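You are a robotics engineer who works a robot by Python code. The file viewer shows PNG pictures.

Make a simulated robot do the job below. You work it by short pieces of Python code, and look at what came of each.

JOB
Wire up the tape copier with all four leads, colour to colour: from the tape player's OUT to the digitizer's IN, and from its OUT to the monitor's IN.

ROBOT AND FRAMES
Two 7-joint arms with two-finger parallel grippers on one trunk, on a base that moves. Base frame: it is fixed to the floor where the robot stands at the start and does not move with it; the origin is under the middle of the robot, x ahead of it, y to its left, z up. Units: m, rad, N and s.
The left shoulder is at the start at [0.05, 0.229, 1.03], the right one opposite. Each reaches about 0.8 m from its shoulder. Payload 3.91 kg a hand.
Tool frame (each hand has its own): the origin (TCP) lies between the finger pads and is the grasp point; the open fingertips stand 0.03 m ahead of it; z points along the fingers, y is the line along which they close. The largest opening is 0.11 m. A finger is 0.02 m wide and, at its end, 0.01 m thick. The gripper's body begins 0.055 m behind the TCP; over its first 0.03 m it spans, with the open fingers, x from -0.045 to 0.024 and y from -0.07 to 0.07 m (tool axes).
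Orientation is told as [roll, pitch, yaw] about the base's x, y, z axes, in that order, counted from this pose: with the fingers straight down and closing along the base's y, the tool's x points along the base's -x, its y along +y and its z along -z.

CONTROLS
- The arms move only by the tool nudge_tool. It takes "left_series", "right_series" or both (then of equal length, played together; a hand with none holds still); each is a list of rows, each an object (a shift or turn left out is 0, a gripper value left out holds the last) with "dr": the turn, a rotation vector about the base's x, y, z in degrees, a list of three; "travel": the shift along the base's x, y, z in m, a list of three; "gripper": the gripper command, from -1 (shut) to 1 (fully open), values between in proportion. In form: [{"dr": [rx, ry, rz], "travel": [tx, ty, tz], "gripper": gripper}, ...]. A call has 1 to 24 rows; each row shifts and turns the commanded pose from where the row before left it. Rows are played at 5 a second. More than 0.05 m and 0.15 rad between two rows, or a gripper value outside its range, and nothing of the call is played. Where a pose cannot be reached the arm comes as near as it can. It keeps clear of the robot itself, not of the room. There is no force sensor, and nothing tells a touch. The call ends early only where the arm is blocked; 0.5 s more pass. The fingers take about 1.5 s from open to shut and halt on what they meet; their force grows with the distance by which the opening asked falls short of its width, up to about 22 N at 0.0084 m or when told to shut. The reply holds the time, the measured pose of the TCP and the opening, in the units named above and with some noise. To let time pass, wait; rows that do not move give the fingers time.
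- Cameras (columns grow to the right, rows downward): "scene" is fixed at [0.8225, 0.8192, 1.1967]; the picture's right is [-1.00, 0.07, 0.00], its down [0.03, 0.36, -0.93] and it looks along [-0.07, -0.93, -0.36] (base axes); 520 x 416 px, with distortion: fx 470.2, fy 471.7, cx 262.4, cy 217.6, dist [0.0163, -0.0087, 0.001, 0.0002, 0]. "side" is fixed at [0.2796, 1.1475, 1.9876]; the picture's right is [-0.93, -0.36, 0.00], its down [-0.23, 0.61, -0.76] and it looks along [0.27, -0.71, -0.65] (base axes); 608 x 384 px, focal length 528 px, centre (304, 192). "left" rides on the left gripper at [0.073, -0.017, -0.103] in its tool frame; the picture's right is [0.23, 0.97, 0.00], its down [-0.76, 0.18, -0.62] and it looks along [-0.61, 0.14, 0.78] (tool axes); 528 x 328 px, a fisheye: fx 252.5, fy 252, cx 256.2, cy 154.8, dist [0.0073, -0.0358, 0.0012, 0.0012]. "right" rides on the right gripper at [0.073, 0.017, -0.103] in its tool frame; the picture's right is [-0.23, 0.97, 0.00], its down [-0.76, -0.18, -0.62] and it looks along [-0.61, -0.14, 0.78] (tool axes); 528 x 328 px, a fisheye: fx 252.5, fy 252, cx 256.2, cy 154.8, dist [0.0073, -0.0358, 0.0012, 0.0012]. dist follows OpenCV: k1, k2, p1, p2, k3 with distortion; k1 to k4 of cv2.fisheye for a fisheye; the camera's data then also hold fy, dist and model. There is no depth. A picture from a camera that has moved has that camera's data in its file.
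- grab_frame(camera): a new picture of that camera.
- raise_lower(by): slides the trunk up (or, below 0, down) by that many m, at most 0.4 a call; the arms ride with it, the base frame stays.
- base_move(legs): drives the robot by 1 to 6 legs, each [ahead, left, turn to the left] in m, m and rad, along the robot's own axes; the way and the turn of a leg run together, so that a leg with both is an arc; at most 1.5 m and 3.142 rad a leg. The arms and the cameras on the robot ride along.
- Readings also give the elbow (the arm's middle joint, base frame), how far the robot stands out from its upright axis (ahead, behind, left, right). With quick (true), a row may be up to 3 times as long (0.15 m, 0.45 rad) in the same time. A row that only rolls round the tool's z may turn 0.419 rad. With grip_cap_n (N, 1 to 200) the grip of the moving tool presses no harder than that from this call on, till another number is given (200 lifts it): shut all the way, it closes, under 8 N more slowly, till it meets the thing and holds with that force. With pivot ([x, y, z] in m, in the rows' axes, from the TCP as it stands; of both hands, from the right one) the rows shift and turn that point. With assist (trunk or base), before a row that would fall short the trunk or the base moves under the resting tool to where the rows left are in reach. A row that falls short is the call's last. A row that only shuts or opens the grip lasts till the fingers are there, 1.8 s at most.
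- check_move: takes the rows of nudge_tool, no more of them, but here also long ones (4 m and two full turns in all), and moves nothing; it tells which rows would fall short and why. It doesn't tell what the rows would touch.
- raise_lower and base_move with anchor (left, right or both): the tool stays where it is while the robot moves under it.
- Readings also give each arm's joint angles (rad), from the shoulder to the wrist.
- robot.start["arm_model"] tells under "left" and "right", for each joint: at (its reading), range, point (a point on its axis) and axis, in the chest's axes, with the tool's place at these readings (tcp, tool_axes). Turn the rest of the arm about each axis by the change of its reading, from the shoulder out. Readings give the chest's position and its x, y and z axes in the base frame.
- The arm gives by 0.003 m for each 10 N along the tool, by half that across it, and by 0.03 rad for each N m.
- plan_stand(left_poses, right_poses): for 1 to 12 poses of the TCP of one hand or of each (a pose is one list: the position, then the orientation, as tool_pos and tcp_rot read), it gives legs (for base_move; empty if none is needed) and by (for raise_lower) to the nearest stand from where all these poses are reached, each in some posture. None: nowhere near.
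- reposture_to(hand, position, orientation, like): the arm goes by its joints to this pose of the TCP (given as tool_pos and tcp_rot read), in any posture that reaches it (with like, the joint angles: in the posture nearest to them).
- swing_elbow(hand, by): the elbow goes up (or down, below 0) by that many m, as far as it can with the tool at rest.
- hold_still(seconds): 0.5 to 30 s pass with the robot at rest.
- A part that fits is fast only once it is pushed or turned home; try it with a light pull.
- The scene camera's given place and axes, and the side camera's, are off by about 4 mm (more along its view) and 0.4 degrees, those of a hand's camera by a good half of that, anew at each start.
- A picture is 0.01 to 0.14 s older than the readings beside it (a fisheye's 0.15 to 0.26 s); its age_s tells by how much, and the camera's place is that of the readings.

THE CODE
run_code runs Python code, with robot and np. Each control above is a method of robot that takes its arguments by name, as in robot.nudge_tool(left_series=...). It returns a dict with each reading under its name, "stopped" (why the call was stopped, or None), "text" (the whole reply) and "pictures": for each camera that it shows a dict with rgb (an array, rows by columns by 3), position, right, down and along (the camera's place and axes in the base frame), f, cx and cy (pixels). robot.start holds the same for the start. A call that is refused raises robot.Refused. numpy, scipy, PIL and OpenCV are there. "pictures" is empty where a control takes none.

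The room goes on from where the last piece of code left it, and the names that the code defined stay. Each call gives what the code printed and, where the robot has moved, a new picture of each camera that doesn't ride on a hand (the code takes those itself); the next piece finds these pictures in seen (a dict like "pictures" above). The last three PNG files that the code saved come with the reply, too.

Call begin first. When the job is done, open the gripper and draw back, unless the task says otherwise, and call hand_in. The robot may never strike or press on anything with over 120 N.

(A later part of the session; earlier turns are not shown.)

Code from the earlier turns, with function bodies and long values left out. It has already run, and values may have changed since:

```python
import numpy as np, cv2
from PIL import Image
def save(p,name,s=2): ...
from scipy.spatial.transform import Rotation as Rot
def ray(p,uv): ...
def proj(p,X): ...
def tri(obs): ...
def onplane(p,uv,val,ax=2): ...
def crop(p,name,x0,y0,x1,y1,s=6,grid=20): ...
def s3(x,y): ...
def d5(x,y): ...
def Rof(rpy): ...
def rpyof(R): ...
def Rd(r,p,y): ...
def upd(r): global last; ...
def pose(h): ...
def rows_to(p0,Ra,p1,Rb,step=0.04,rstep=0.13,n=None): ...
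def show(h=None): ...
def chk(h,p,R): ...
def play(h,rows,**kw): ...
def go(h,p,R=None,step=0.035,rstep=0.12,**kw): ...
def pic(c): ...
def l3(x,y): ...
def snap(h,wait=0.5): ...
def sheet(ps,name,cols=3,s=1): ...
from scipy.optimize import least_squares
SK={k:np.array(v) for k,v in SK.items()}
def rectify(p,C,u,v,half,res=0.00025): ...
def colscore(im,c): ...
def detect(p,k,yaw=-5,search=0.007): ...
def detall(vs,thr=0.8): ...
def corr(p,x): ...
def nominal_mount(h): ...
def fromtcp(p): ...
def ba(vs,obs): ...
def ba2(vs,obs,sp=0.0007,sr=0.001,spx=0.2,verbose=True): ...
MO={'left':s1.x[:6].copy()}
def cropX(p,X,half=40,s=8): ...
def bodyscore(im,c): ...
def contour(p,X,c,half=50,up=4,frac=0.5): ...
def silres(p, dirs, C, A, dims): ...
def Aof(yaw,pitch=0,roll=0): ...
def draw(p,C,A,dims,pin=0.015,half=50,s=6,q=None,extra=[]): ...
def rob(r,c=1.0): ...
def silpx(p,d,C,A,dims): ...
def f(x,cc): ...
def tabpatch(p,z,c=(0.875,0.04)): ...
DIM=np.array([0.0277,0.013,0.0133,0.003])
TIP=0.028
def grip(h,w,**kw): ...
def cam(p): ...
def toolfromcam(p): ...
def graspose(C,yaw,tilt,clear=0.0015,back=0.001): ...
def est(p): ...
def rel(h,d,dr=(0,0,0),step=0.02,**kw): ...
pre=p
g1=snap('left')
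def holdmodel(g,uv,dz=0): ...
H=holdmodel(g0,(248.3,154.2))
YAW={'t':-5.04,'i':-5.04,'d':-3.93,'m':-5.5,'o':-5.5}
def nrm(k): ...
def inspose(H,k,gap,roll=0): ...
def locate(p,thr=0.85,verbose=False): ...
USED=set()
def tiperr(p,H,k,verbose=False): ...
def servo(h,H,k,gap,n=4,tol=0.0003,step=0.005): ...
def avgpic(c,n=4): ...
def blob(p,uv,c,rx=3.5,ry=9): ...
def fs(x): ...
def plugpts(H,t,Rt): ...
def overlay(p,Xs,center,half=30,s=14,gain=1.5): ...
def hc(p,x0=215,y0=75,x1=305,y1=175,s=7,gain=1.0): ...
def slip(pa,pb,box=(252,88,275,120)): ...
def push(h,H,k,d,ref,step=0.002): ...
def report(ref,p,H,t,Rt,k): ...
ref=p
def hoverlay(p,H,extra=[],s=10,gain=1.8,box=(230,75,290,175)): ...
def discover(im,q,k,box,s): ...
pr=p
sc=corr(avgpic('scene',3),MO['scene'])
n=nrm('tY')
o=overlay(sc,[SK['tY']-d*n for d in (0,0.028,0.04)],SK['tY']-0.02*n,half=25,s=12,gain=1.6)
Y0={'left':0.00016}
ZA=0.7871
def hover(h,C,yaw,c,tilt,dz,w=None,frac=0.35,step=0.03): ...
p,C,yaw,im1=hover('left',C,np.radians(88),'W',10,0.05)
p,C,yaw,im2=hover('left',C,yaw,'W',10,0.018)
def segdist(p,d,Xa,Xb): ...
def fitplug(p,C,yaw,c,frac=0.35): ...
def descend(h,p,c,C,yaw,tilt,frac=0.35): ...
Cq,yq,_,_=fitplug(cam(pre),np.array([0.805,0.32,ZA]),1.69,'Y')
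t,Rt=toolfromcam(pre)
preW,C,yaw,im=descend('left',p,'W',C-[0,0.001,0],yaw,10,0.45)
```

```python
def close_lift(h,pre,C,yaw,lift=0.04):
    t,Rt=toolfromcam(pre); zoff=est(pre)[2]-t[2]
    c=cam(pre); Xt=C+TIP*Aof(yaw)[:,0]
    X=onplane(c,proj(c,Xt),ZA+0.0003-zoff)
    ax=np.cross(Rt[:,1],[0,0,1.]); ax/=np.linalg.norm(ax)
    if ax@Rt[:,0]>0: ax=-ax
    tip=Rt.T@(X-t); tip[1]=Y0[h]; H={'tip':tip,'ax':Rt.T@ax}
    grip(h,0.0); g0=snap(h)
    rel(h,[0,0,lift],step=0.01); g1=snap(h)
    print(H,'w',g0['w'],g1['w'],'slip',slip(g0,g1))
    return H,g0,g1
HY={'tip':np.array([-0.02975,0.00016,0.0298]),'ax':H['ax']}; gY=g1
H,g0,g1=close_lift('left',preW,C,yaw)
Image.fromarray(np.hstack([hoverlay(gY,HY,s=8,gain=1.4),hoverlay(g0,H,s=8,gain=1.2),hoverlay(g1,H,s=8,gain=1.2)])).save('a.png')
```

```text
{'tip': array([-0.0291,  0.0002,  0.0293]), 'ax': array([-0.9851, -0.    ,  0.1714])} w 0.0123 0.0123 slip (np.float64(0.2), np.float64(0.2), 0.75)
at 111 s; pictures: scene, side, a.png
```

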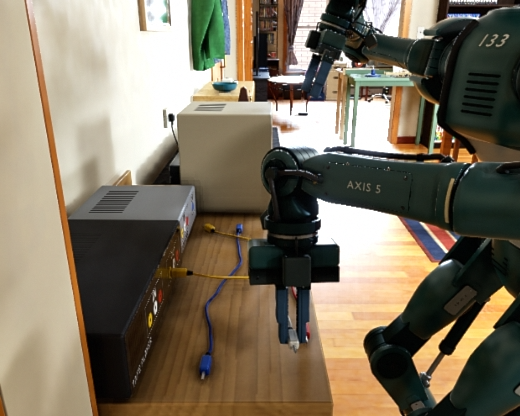

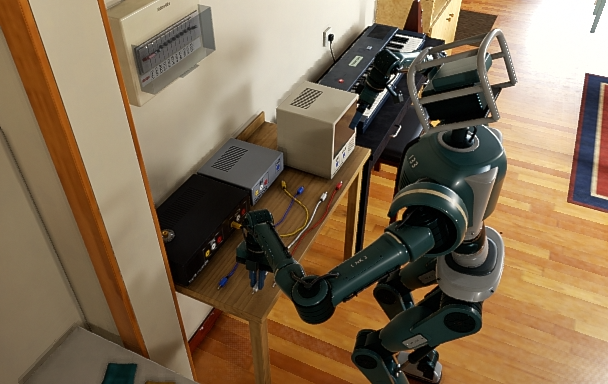

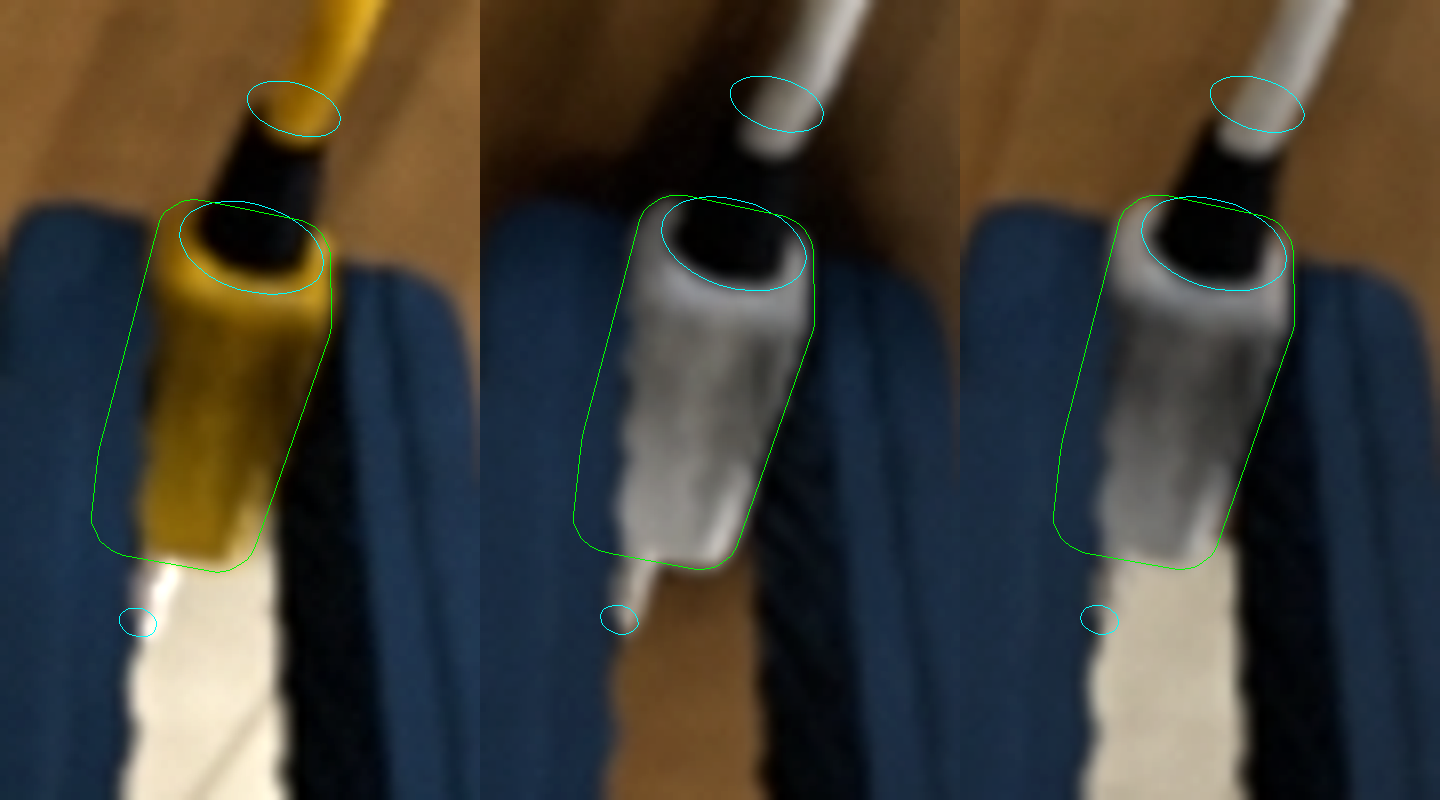

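```python
P,R=inspose(H,'tW',0.025); print(P,np.degrees(rpyof(R)))
go('left',[0.81,0.21,0.89],Rd(0,-10,50),step=0.02,rstep=0.09)
go('left',P+[0,0,0.04],R,step=0.02,rstep=0.09)
go('left',P,R,step=0.01)
def orient(h,H,k):
    p=snap(h); e,a,q,t,Rt=tiperr(p,H,k); A=Aof(np.radians(YAW[k[0]]))
    rv=A@np.cross(a,[1,0,0])
    if np.linalg.norm(rv)>0.008: rel(h,-np.cross(rv,Rt@H['tip']),np.degrees(rv))
orient('left',H,'tW')
p,q,t,Rt=servo('left',H,'tW',0.004,n=3,tol=0.0005); ref=p
report(g1,p,H,t,Rt,'tW'); print(slip(g1,p)); save(p,'l.png',2)
```

```text
[0.8634 0.081  0.8474] [-0.     -9.8726 -5.04  ]
tip (in,left,up) mm [-24.87   0.11  -1.32] axis yaw/pitch deg [ 0.31 -0.25] n 7
['iY', 'iW', 'iR', 'tR', 'dY', 'dW', 'dR'] shift mm [-0.4751 -0.6121 -0.1931] deg [-0.0332  0.0073  0.0511] res 0.08253139069837297
tip (in,left,up) mm [-24.78   0.25  -1.02] axis yaw/pitch deg [ 0.34 -0.24] n 7
tip (in,left,up) mm [-3.43  0.37 -0.97] axis yaw/pitch deg [ 0.32 -0.19] n 7
tip (in,left,up) mm [-3.53  0.58 -0.03] axis yaw/pitch deg [ 0.34 -0.29] n 7
tip (in,left,up) mm [-4.6  -0.54  0.06] axis yaw/pitch deg [ 0.34 -0.2 ] n 7
(np.float64(0.0), np.float64(0.0), 0.95)
at 122 s; pictures: scene, side, a.png, l.png
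```

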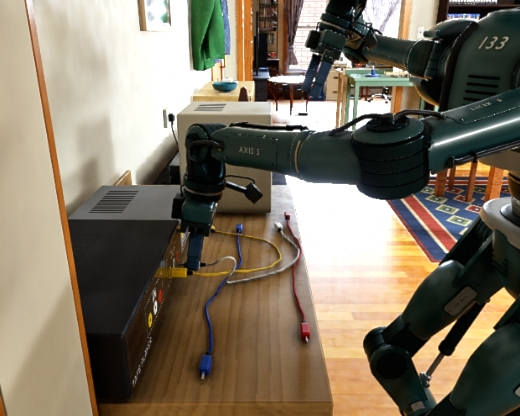

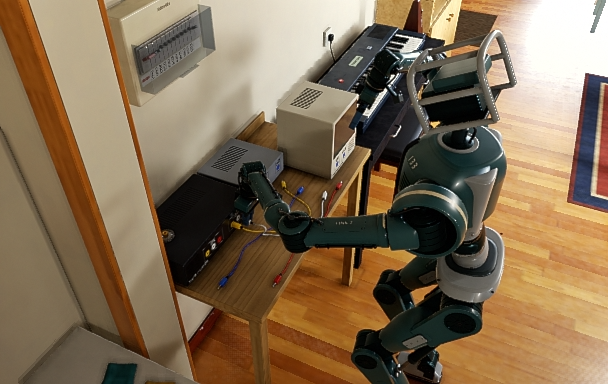

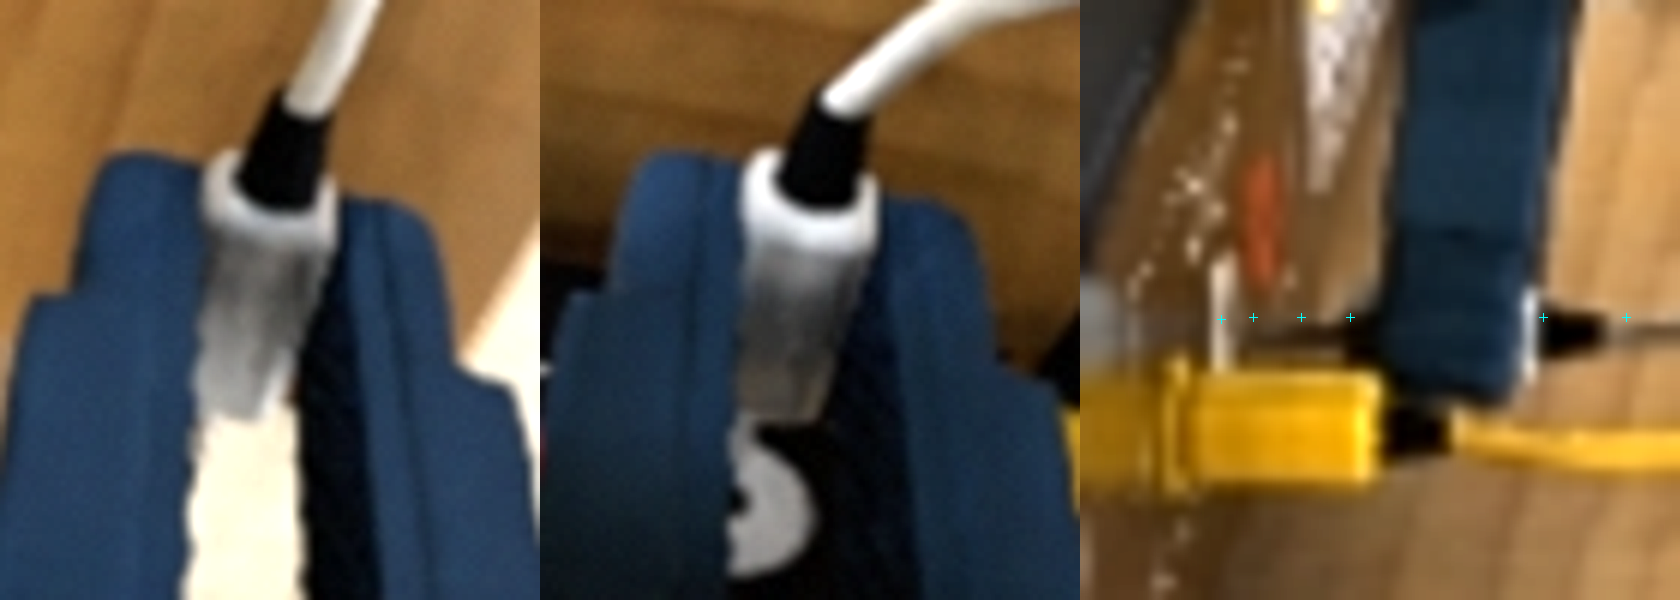

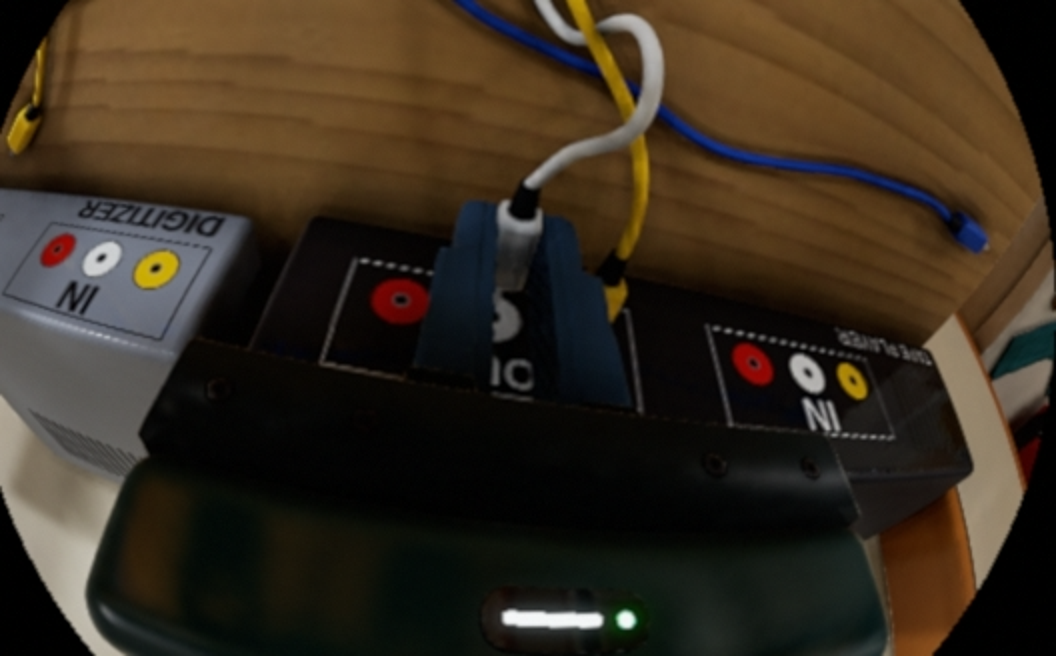

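```python
sc=corr(avgpic('scene',8),MO['scene'])
o=overlay(sc,plugpts(H,t,Rt)+[SK['tW'],SK['tR']],t+Rt@(H['tip']-0.02*H['ax']),half=22,s=26,gain=1.7)
Image.fromarray(o).save('a.png')
pa=dict(p); pa['rgb']=avgpic('left',6)['rgb']; q,_,_,_=locate(pa)
box=(232,130,272,180)
Image.fromarray(np.hstack([discover(hoverlay(pa,H,s=16,gain=1.6,box=box),q,'tW',box,16),hoverlay(pa,H,s=8,gain=1.4)])).save('b.png')
print(proj(sc,plugpts(H,t,Rt)))
print(sc['rgb'][258:270,172:204:2].mean(2).round().astype(int))
```

```text
[[175.9656 262.9433]
 [179.9937 262.9488]
 [184.0219 262.9544]
 [200.1367 262.9785]
 [207.0442 262.9897]]
[[ 39  80  50  42  47  54  65  72  12  21  20  21  22  32  46  93]
 [ 45 102  47  48  47  56  66  70  12  21  23  23  23  35  51  92]
 [ 45 100  42  52  48  61  69  58  12  20  22  23  27  38  54  91]
 [ 40  87  38  53  45  65  69  41  13  19  19  21  26  48  82  92]
 [ 37  75  38  51  43  69  57  25  14  19  19  20  23  59  55  73]
 [ 37  67  41  46  47  70  22   5  16  20  24  24  25  53  33  17]
 [ 39  68  34  38  24  25   5   5  20  21  24  23  28  52  29   1]
 [ 40  79  31  26  22  21   8   5  18  19  21  20  26  56  27   2]
 [ 38  77  40  40  43  50  11   3  16  19  20  19  25  71  33  24]
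 [ 44  83  50  49  46  49  27  18  12  18  22  23  31  73  71  81]
 [ 70  86  82  82  92  98  89  81   2  11  12  21  33  67  80  93]
 [ 72  80  75  73  78  84  85 116   9   8  12  10  27  75  76  89]]
at 122 s; pictures: a.png, b.png
```

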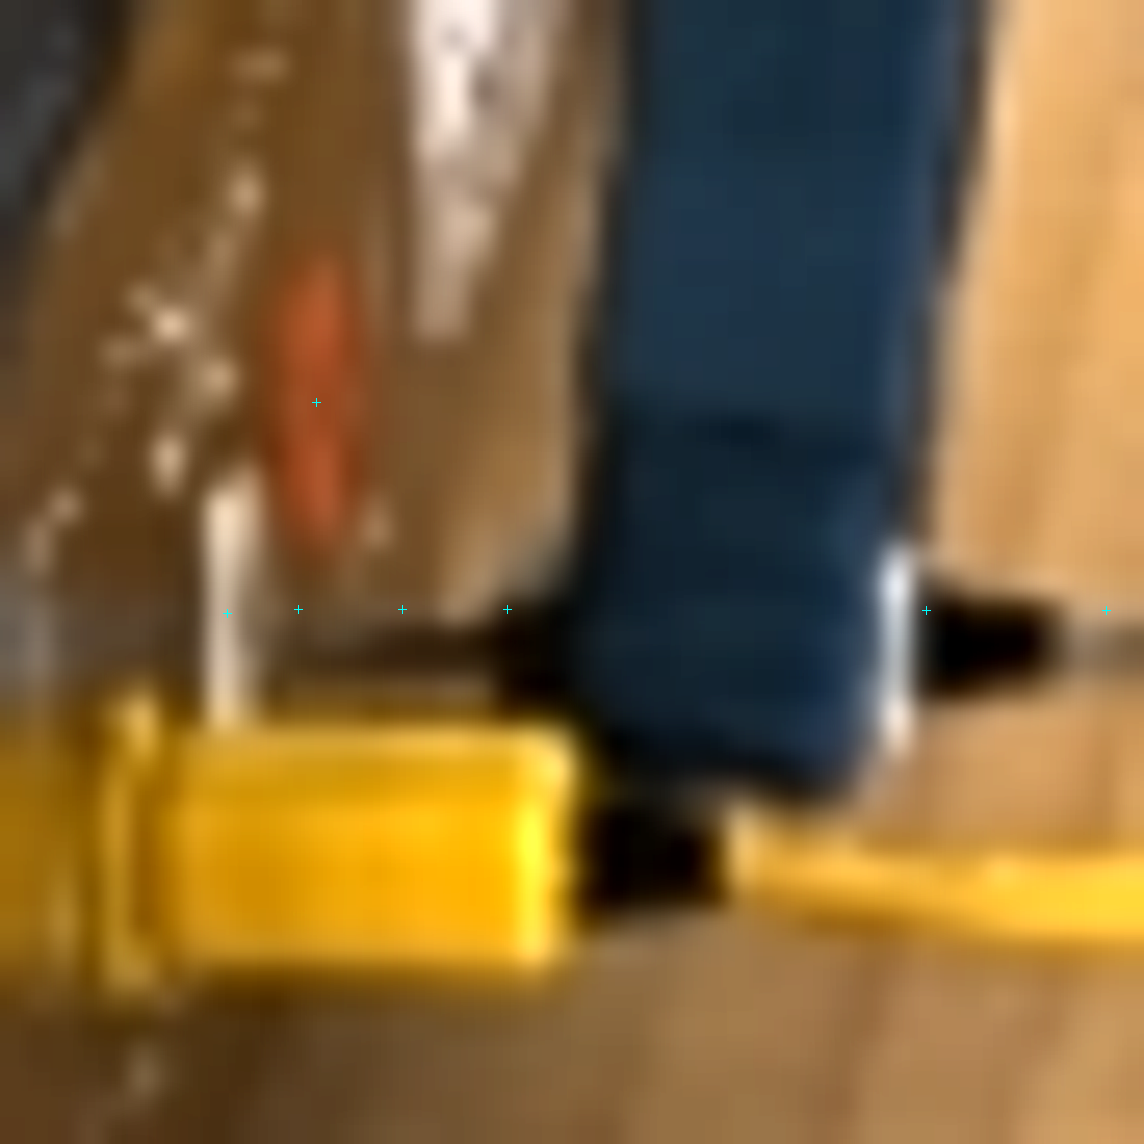

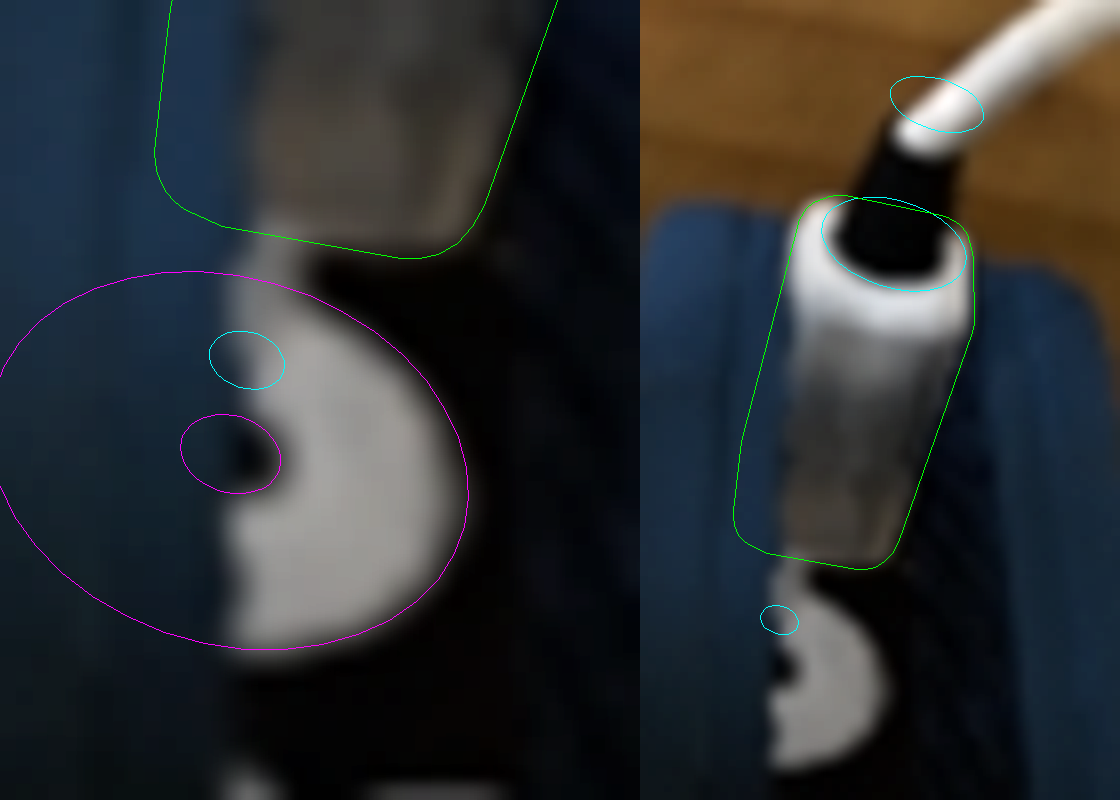

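```python
def adjust(H,Rt,k,d):
    H['tip']=H['tip']+Rt.T@Aof(np.radians(YAW[k[0]]))@np.array(d)
adjust(H,Rt,'tW',[0.0012,0,-0.0023])
p,q,t,Rt=servo('left',H,'tW',0.003,n=3,tol=0.0004)
sc=corr(avgpic('scene',6),MO['scene'])
o=overlay(sc,plugpts(H,t,Rt)+[SK['tW']],t+Rt@(H['tip']-0.02*H['ax']),half=22,s=20,gain=1.7)
Image.fromarray(o).save('b.png')
e,_,_,_,_=tiperr(p,H,'tW')
p,e,t,Rt=push('left',H,'tW',[0.002-e[0],-e[1]*0.7,-e[2]*0.7+0.0003],ref)
p,e,t,Rt=push('left',H,'tW',[0.003,0,0],ref)
report(ref,p,H,t,Rt,'tW')
```

```text
['iY', 'iW', 'iR', 'tR', 'dY', 'dW', 'dR'] shift mm [ 0.098   0.0794 -0.0499] deg [-0.0007  0.0008  0.0278] res 0.07487889217287257
tip (in,left,up) mm [-3.4  -0.48 -2.31] axis yaw/pitch deg [ 0.35 -0.2 ] n 7
tip (in,left,up) mm [-2.98 -0.35  0.11] axis yaw/pitch deg [ 0.35 -0.26] n 7
tip (in,left,up) mm [-2.98 -0.35  0.11] axis yaw/pitch deg [ 0.35 -0.26] n 7
tip (in,left,up) mm [ 2.11 -0.1   0.15] axis yaw/pitch deg [ 0.39 -0.66] n 7
   slip px (np.float64(0.0), np.float64(0.0), 1.0) w 0.0123
tip (in,left,up) mm [ 6.13 -0.17  0.07] axis yaw/pitch deg [ 0.54 -0.55] n 7
   slip px (np.float64(0.0), np.float64(0.0), 1.0) w 0.0123
at 126 s; pictures: scene, side, b.png, a.png
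```

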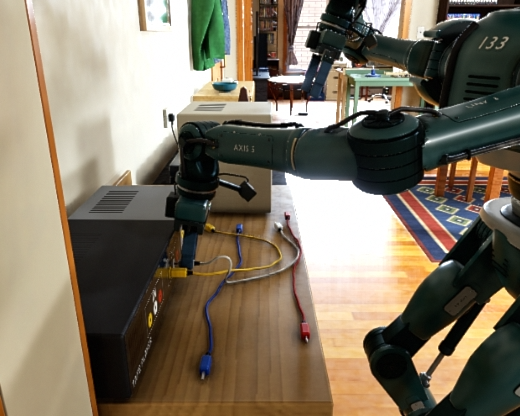

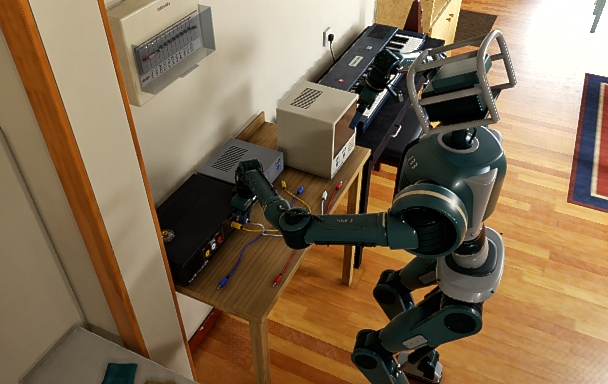

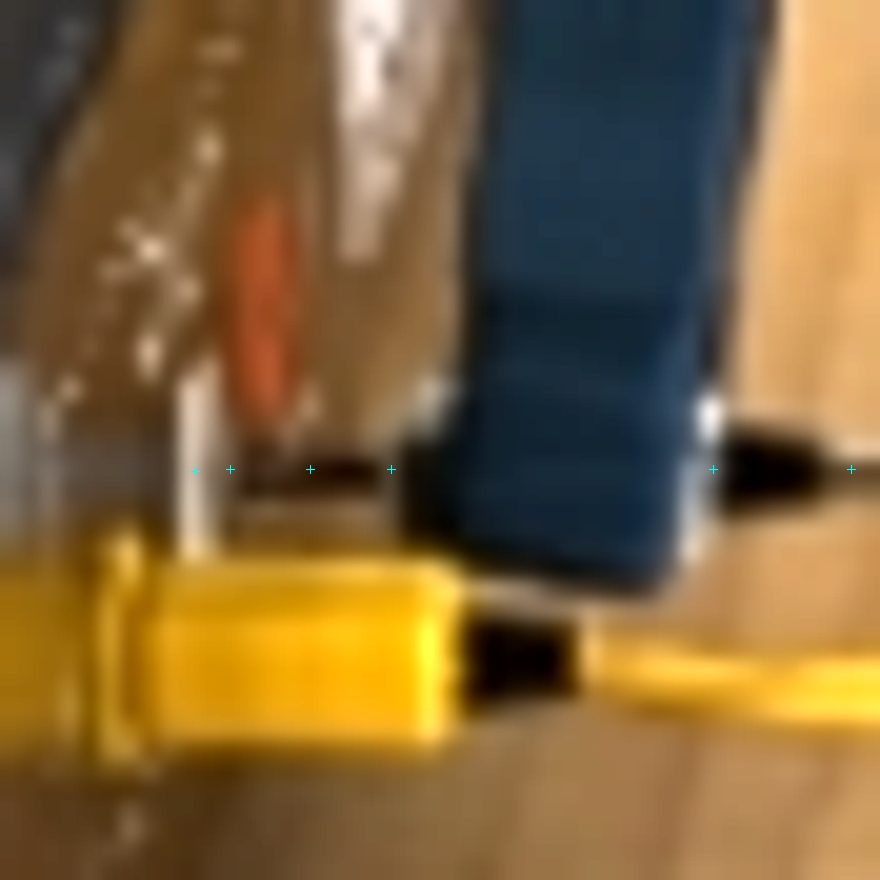

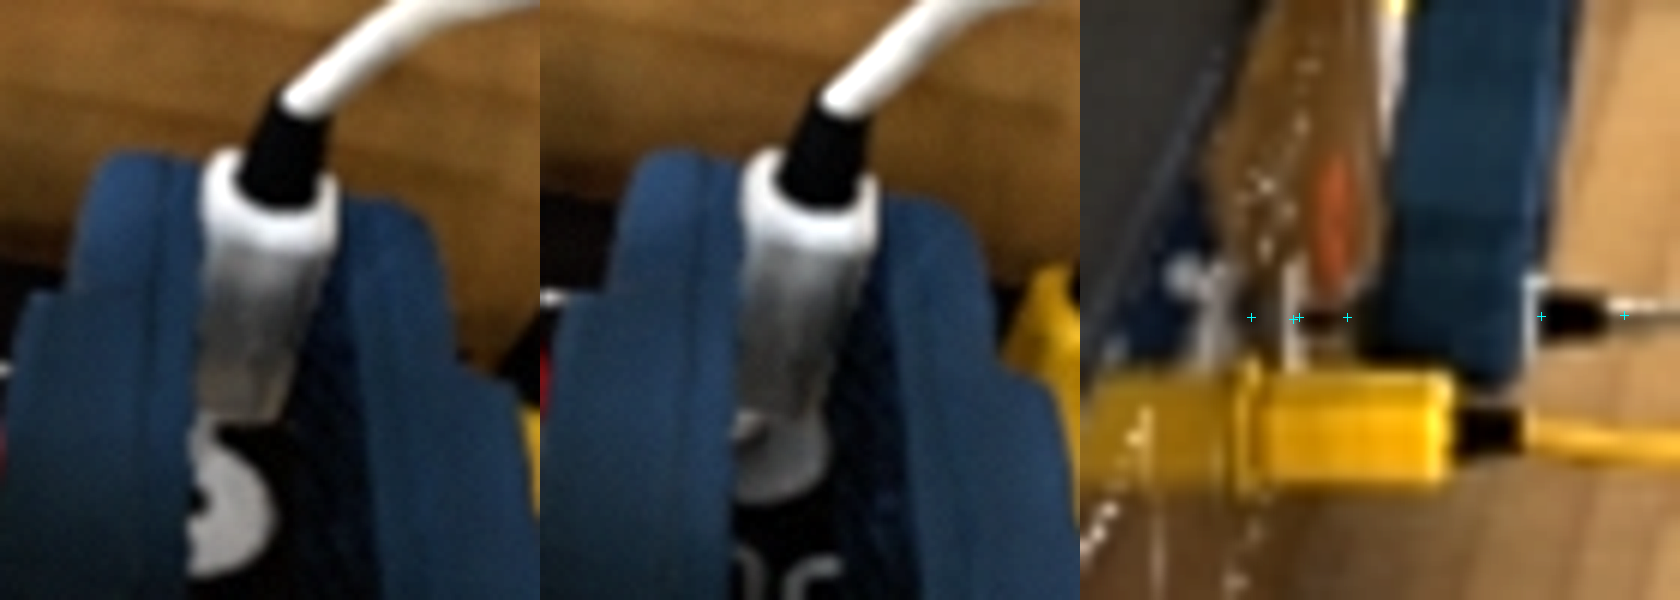

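```python
def seat(h,H,k,ref,e,maxlag=0.009):
    cmd=e[0]
    for i in range(12):
        d=0.003 if e[0]<0.009 else 0.002
        e0=e[0]; p,e,t,Rt=push(h,H,k,[d,0,0],ref); cmd+=d
        s=slip(ref,p)
        if abs(s[1])>0.9: print('slipped'); break
        if e[0]>0.012 and e[0]-e0<0.0003: print('seated, lag',cmd-e[0]); break
        if cmd-e[0]>maxlag: print('stalled, lag',cmd-e[0]); break
    return p,e,t,Rt,cmd-e[0]
p,e,t,Rt,lag=seat('left',H,'tW',ref,e)
report(ref,p,H,t,Rt,'tW')
```

```text
tip (in,left,up) mm [ 7.34 -0.11 -0.02] axis yaw/pitch deg [ 0.48 -0.64] n 7
   slip px (np.float64(0.0), np.float64(0.0), 1.0) w 0.0123
tip (in,left,up) mm [ 9.17 -0.14 -0.03] axis yaw/pitch deg [ 0.37 -0.95] n 7
   slip px (np.float64(0.0), np.float64(0.0), 1.0) w 0.0123
tip (in,left,up) mm [11.41 -0.06  0.04] axis yaw/pitch deg [ 0.48 -0.83] n 7
   slip px (np.float64(0.0), np.float64(0.0), 0.99) w 0.0123
tip (in,left,up) mm [12.81 -0.12 -0.12] axis yaw/pitch deg [ 0.51 -0.92] n 7
   slip px (np.float64(0.0), np.float64(0.0), 0.99) w 0.0123
tip (in,left,up) mm [13.38 -0.15 -0.09] axis yaw/pitch deg [ 0.34 -1.06] n 7
   slip px (np.float64(0.0), np.float64(0.0), 0.99) w 0.0123
tip (in,left,up) mm [13.38 -0.1  -0.12] axis yaw/pitch deg [ 0.41 -1.19] n 7
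   slip px (np.float64(0.2), np.float64(0.0), 0.99) w 0.0123
seated, lag 0.006752977968687752
at 132 s; pictures: scene, side, a.png
```

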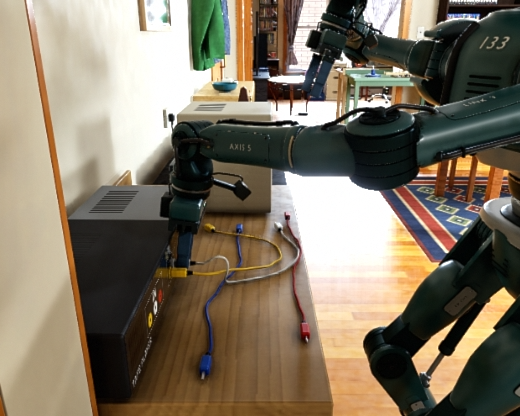

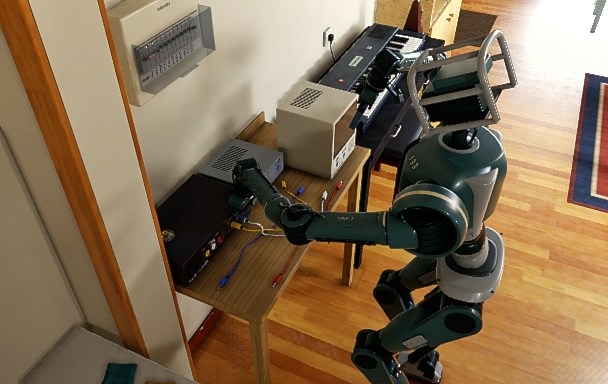

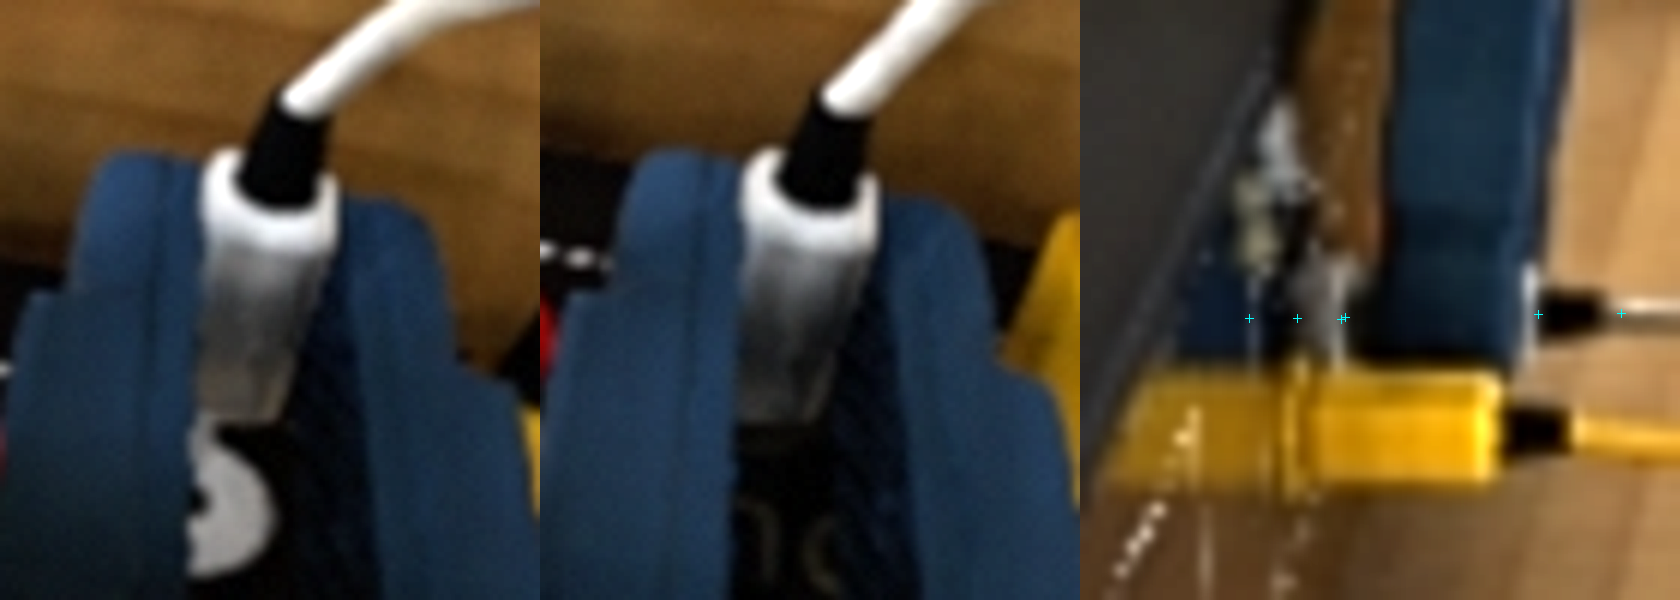

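```python
def release(h,H,k,ref,lag,updir=(-0.006,0,0.04)):
    p,e,t,Rt=push(h,H,k,[-max(0,lag-0.0018),0,0],ref)
    grip(h,0.021); pr=snap(h); tiperr(pr,H,k)
    rel(h,updir,step=0.008); USED.add(k)
    p=snap(h); sc=corr(avgpic('scene',3),MO['scene']); n=nrm(k)
    q,_,_,_=locate(p)
    o=overlay(sc,[SK[k]-d*n for d in (0,0.028,0.0385)],SK[k]-0.02*n,half=25,s=12,gain=1.6)
    o2=draw(q,SK[k]-0.0143*n,Aof(np.radians(YAW[k[0]])),DIM,pin=0.0,half=50,s=6)
    Image.fromarray(np.hstack([hc(pr,s=6,gain=1.7),o2,o])).save('a.png')
    return p
p=release('left',H,'tW',ref,lag)
go('left',[0.80,0.12,0.93],Rd(0,-10,-5))
p=snap('left'); save(p,'l.png',3)
```

```text
tip (in,left,up) mm [13.38 -0.08 -0.06] axis yaw/pitch deg [ 0.33 -0.76] n 7
   slip px (np.float64(0.0), np.float64(0.0), 0.99) w 0.0123
tip (in,left,up) mm [14.86  0.1   1.27] axis yaw/pitch deg [ 0.34 -0.18] n 6
ERR left [ 0.0015  0.0009 -0.0028] 0.005758251436904233
at 139 s; pictures: scene, side, a.png, l.png
```

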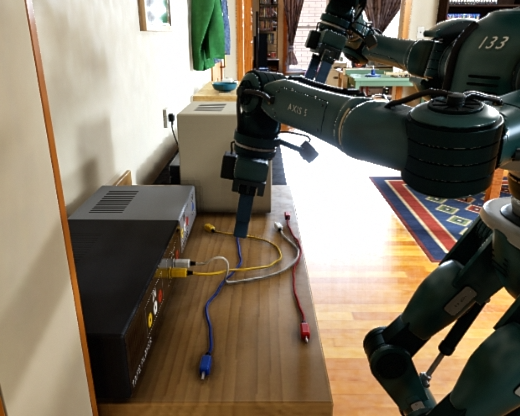

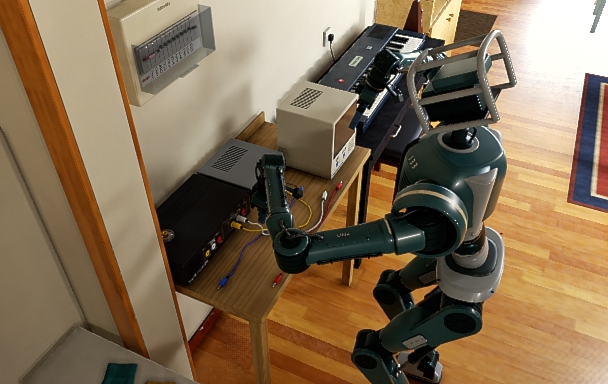

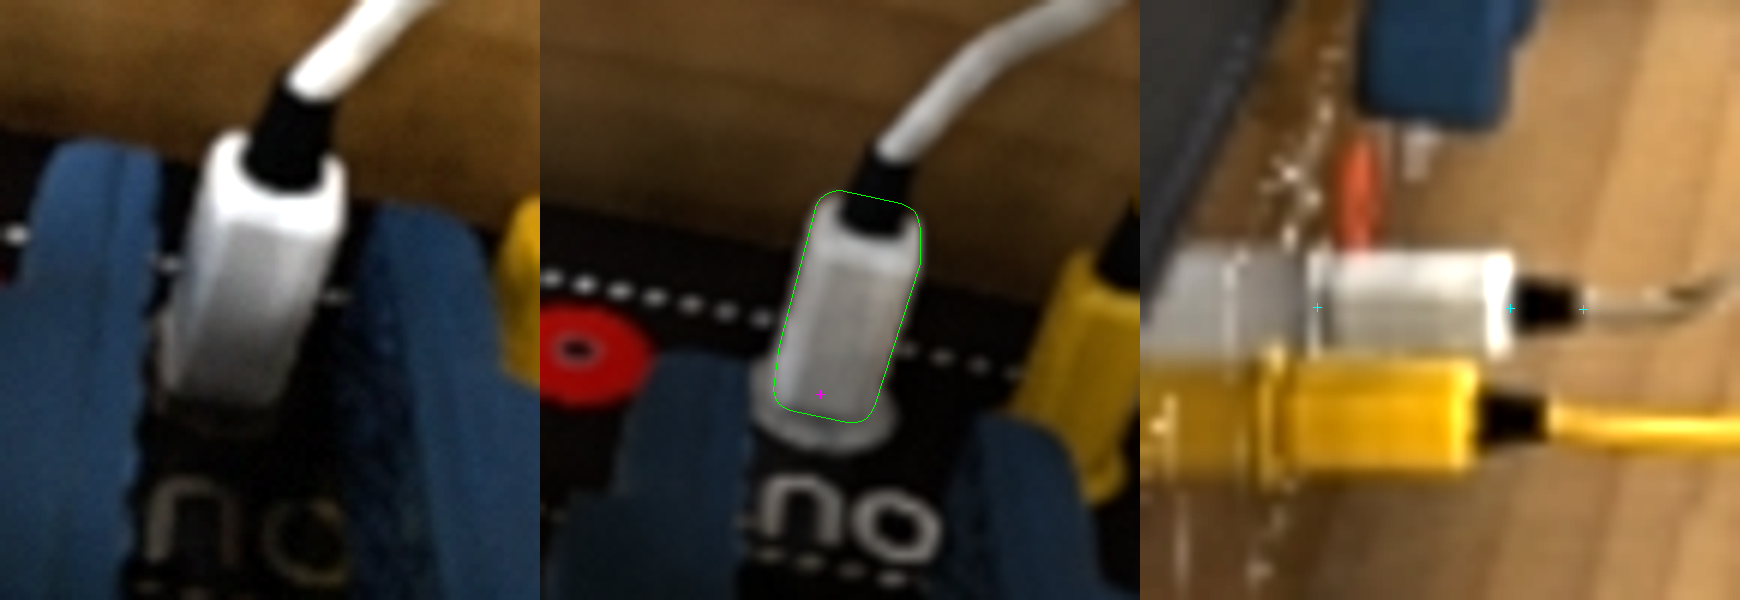

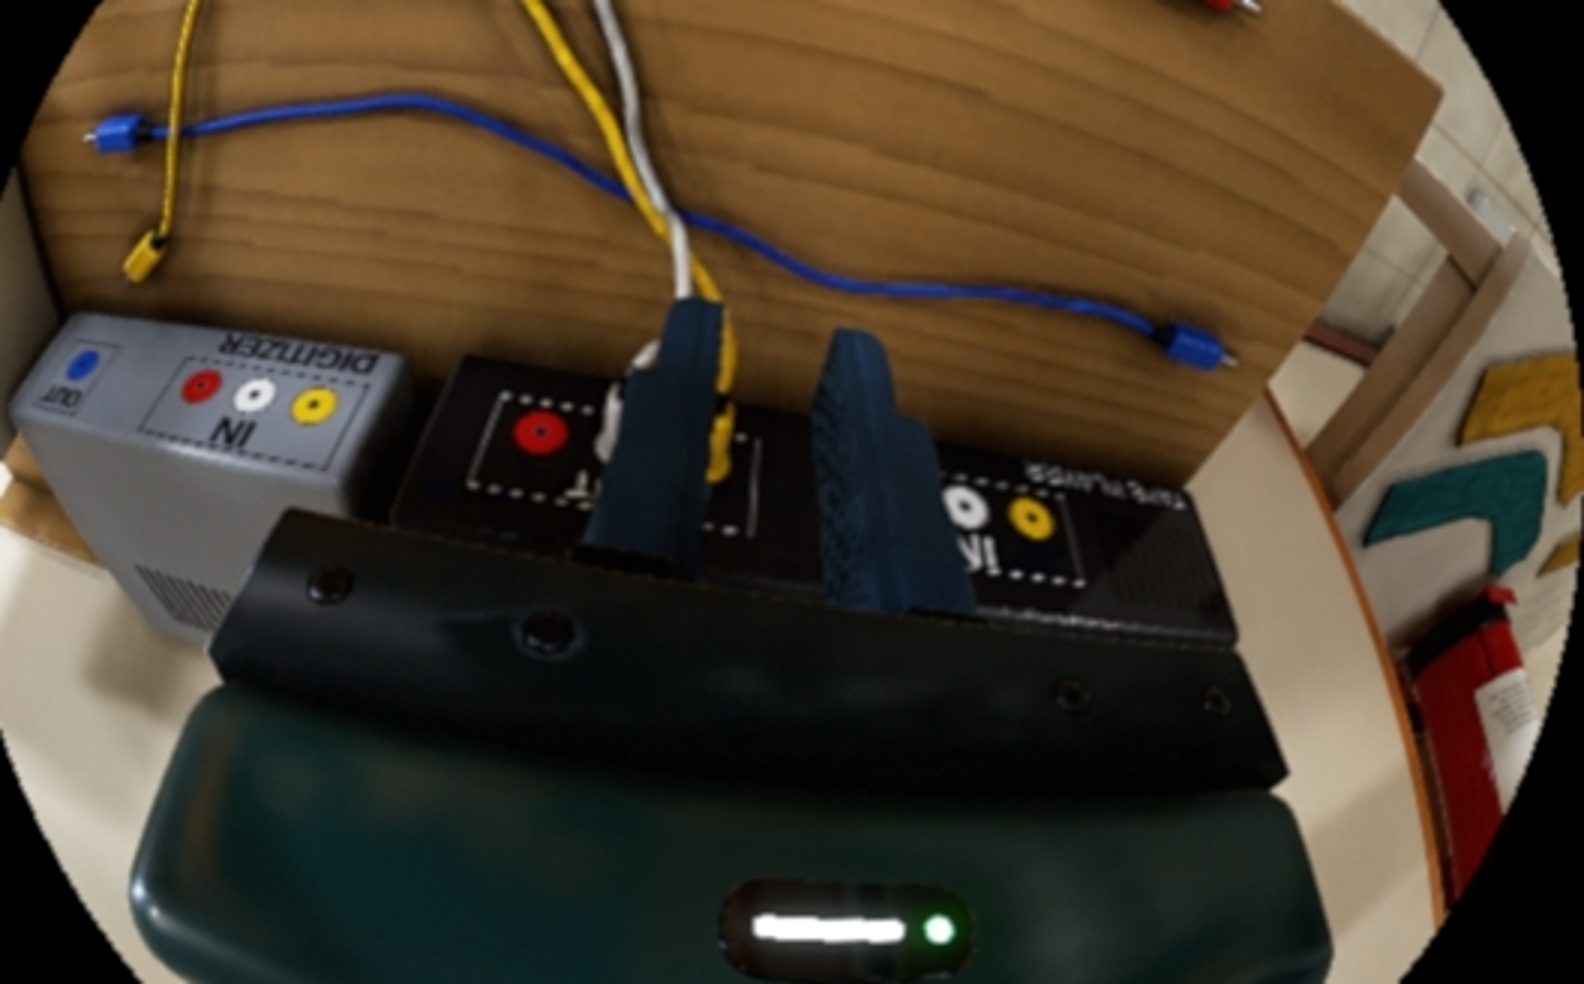

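```python
go('right',[0.56,-0.30,1.12],Rd(0,-20,0))
go('left',[0.72,0.10,0.99],Rd(0,0,-5)); grip('left',0.11)
r=upd(robot.base_move(legs=[[0,-0.13,0]])); print(r['robot x, y, heading'],r['stands out']); show()
def ortho(ps,name,z=0.784,xr=(0.62,0.96),yr=(-0.40,0.38),res=0.0005):
    ims=[]
    for p in ps:
        xs=np.arange(xr[1],xr[0],-res); ys=np.arange(yr[1],yr[0],-res)
        X=np.stack(list(np.meshgrid(xs,ys,indexing='ij'))+[np.full((len(xs),len(ys)),z)],2)
        uv=proj(p,X.reshape(-1,3)).reshape(len(xs),len(ys),2).astype(np.float32)
        im=cv2.remap(p['rgb'],uv[...,0],uv[...,1],cv2.INTER_CUBIC)
        for x in np.arange(np.ceil(xr[0]*20)/20,xr[1],0.05):
            j=int((xr[1]-x)/res); cv2.line(im,(0,j),(12,j),(0,255,0)); cv2.putText(im,'%.2f'%x,(14,j+4),0,0.4,(0,255,0))
        for y in np.arange(np.ceil(yr[0]*20)/20,yr[1],0.05):
            i=int((yr[1]-y)/res); cv2.line(im,(i,0),(i,12),(0,255,0)); cv2.putText(im,'%.2f'%y,(i-14,25),0,0.4,(0,255,0))
        ims.append(im)
    Image.fromarray(np.vstack(ims)).save(name)
T1=snap('left'); q,_,_,_=locate(T1,verbose=True); ortho([q],'a.png'); save(T1,'l.png',3)
```

```text
ERR left [-0.0023 -0.0003  0.0023] 0.00594793643391675
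[0.2797, -0.1258, -0.002] [0.48, 0.295, 0.435, 0.6]
left [ 0.7186 -0.0298  0.9918] [ 0.2 -0.1 -5.3] w 0.1097 q [ 1.49  0.54 -1.32  1.81  1.55 -1.79  1.17] elb [0.61 0.24 1.12]
right [ 0.56   -0.4277  1.1169] [ -0.2 -20.    0.1] w 0.1098 q [ 1.84  1.48 -1.04  2.48 -1.21  1.86 -2.1 ] elb [ 0.38 -0.66  1.16]
['tR', 'dY', 'dW', 'dR'] shift mm [1.1173 1.4163 0.8708] deg [ 0.0126 -0.0309  0.0288] res 0.07208399365809386
at 145 s; pictures: scene, side, a.png, l.png
```

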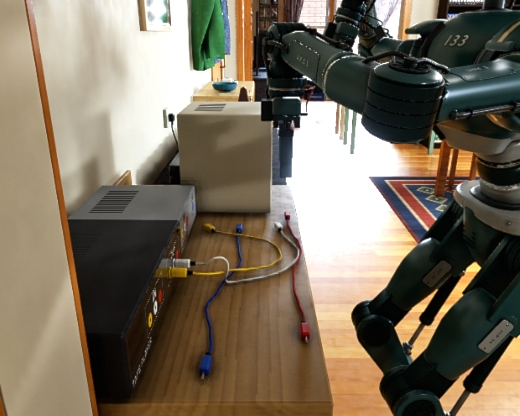

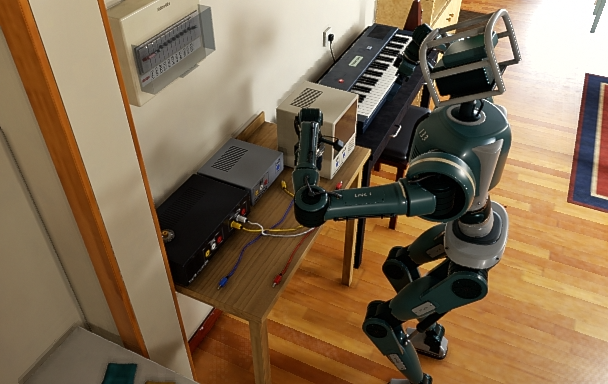

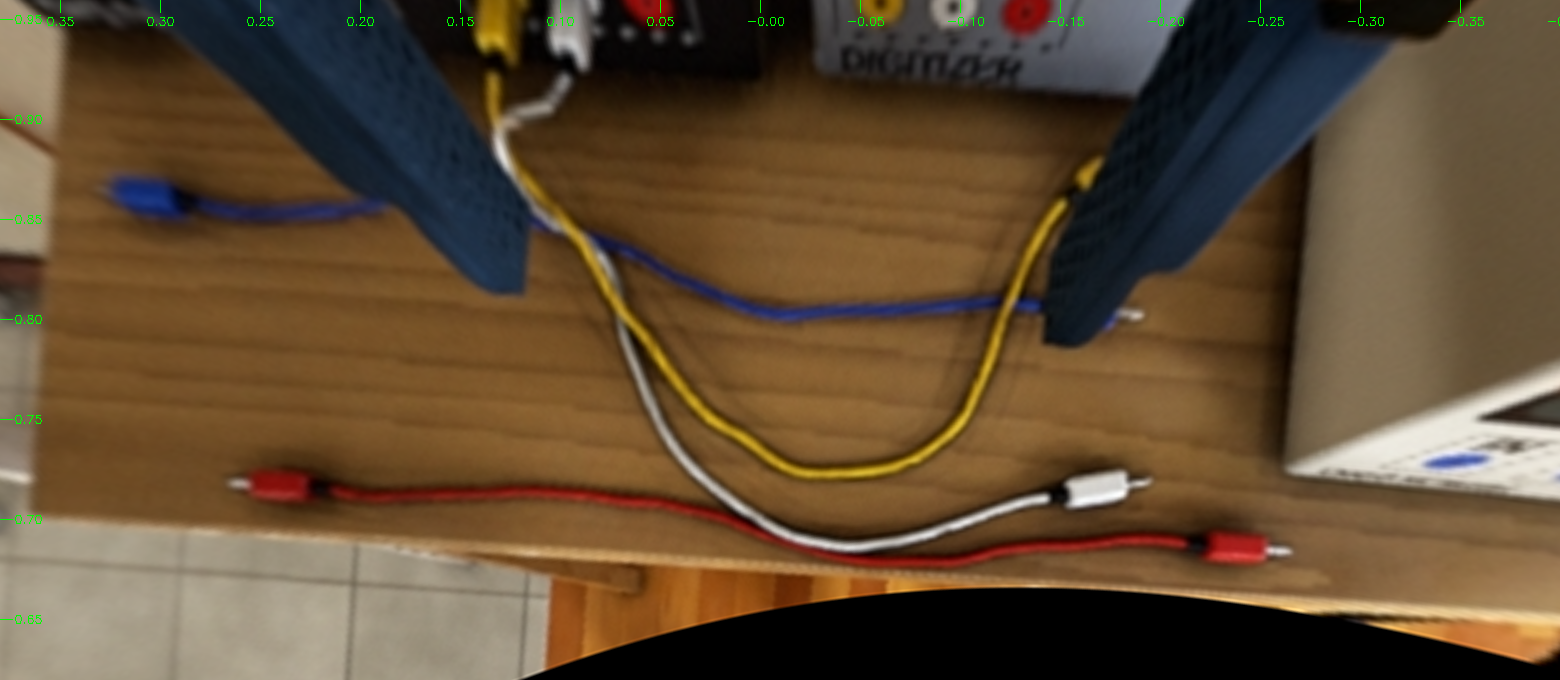

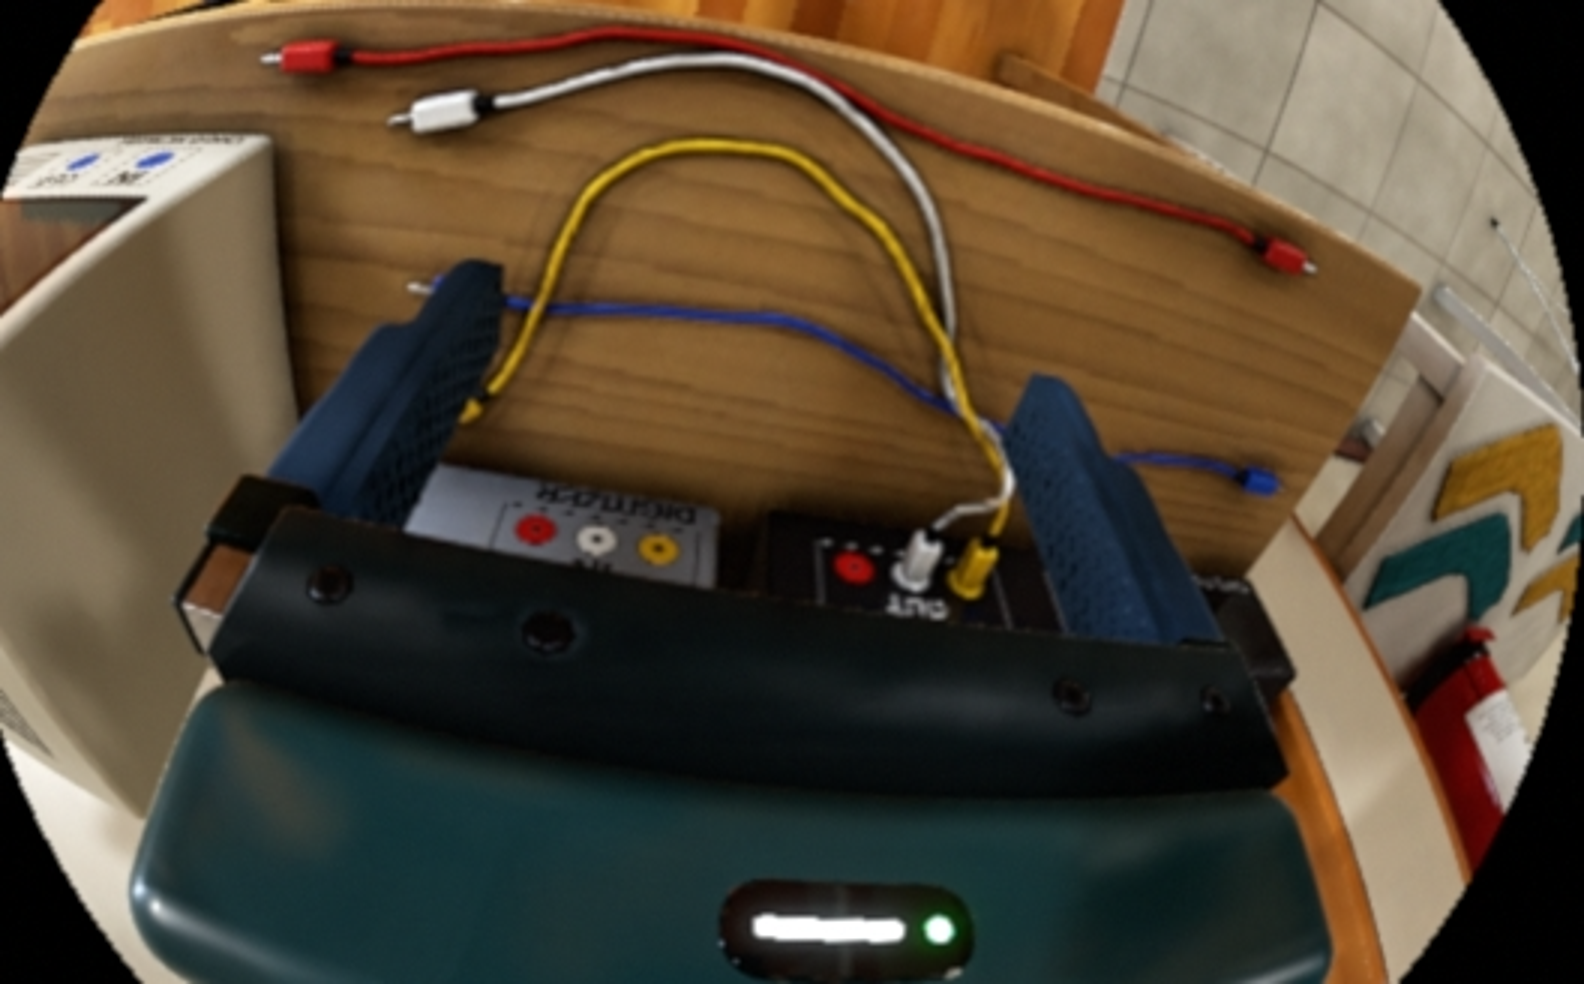

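```python
grip('left',0.06)
vs=[]
for P,e in [([0.845,-0.13,0.875],(0,-15,-75)),([0.85,-0.145,0.87],(0,-15,-40)),([0.86,-0.15,0.87],(0,-15,0))]:
    go('left',P,Rd(*e)); p=snap('left'); q,_,_,n=locate(p,verbose=True); vs.append(q)
show('left')
sheet(vs,'a.png',3,1)
Image.fromarray(np.hstack([cropX(q,[0.868,-0.165,0.79],50,5)[0] for q in vs])).save('b.png')
```

```text
ERR left [-0.0006  0.0034  0.0006] 0.006252612049534673
['dY', 'dW', 'dR', 'dB'] shift mm [-0.3097  0.8784  0.5131] deg [-0.0012 -0.0006  0.0153] res 0.05235261842719963
ERR left [ 0.0011 -0.0028  0.    ] 0.0052955030152320075
['tR', 'dY', 'dW', 'dB'] shift mm [ 0.1103  0.6746 -0.0525] deg [-0.0457  0.0016  0.0768] res 0.09888444868609586
['iW', 'tR', 'dR'] shift mm [-0.8736  1.0702  0.9771] deg [ 0.0324 -0.0058  0.0551] res 0.1438998338594425
left [ 0.8596 -0.1492  0.8688] [  0.2 -15.4   0. ] w 0.0608 q [ 1.32  0.05 -1.43  1.09  1.05 -1.43  1.04] elb [0.64 0.09 1.06]
at 154 s; pictures: scene, side, a.png, b.png
```

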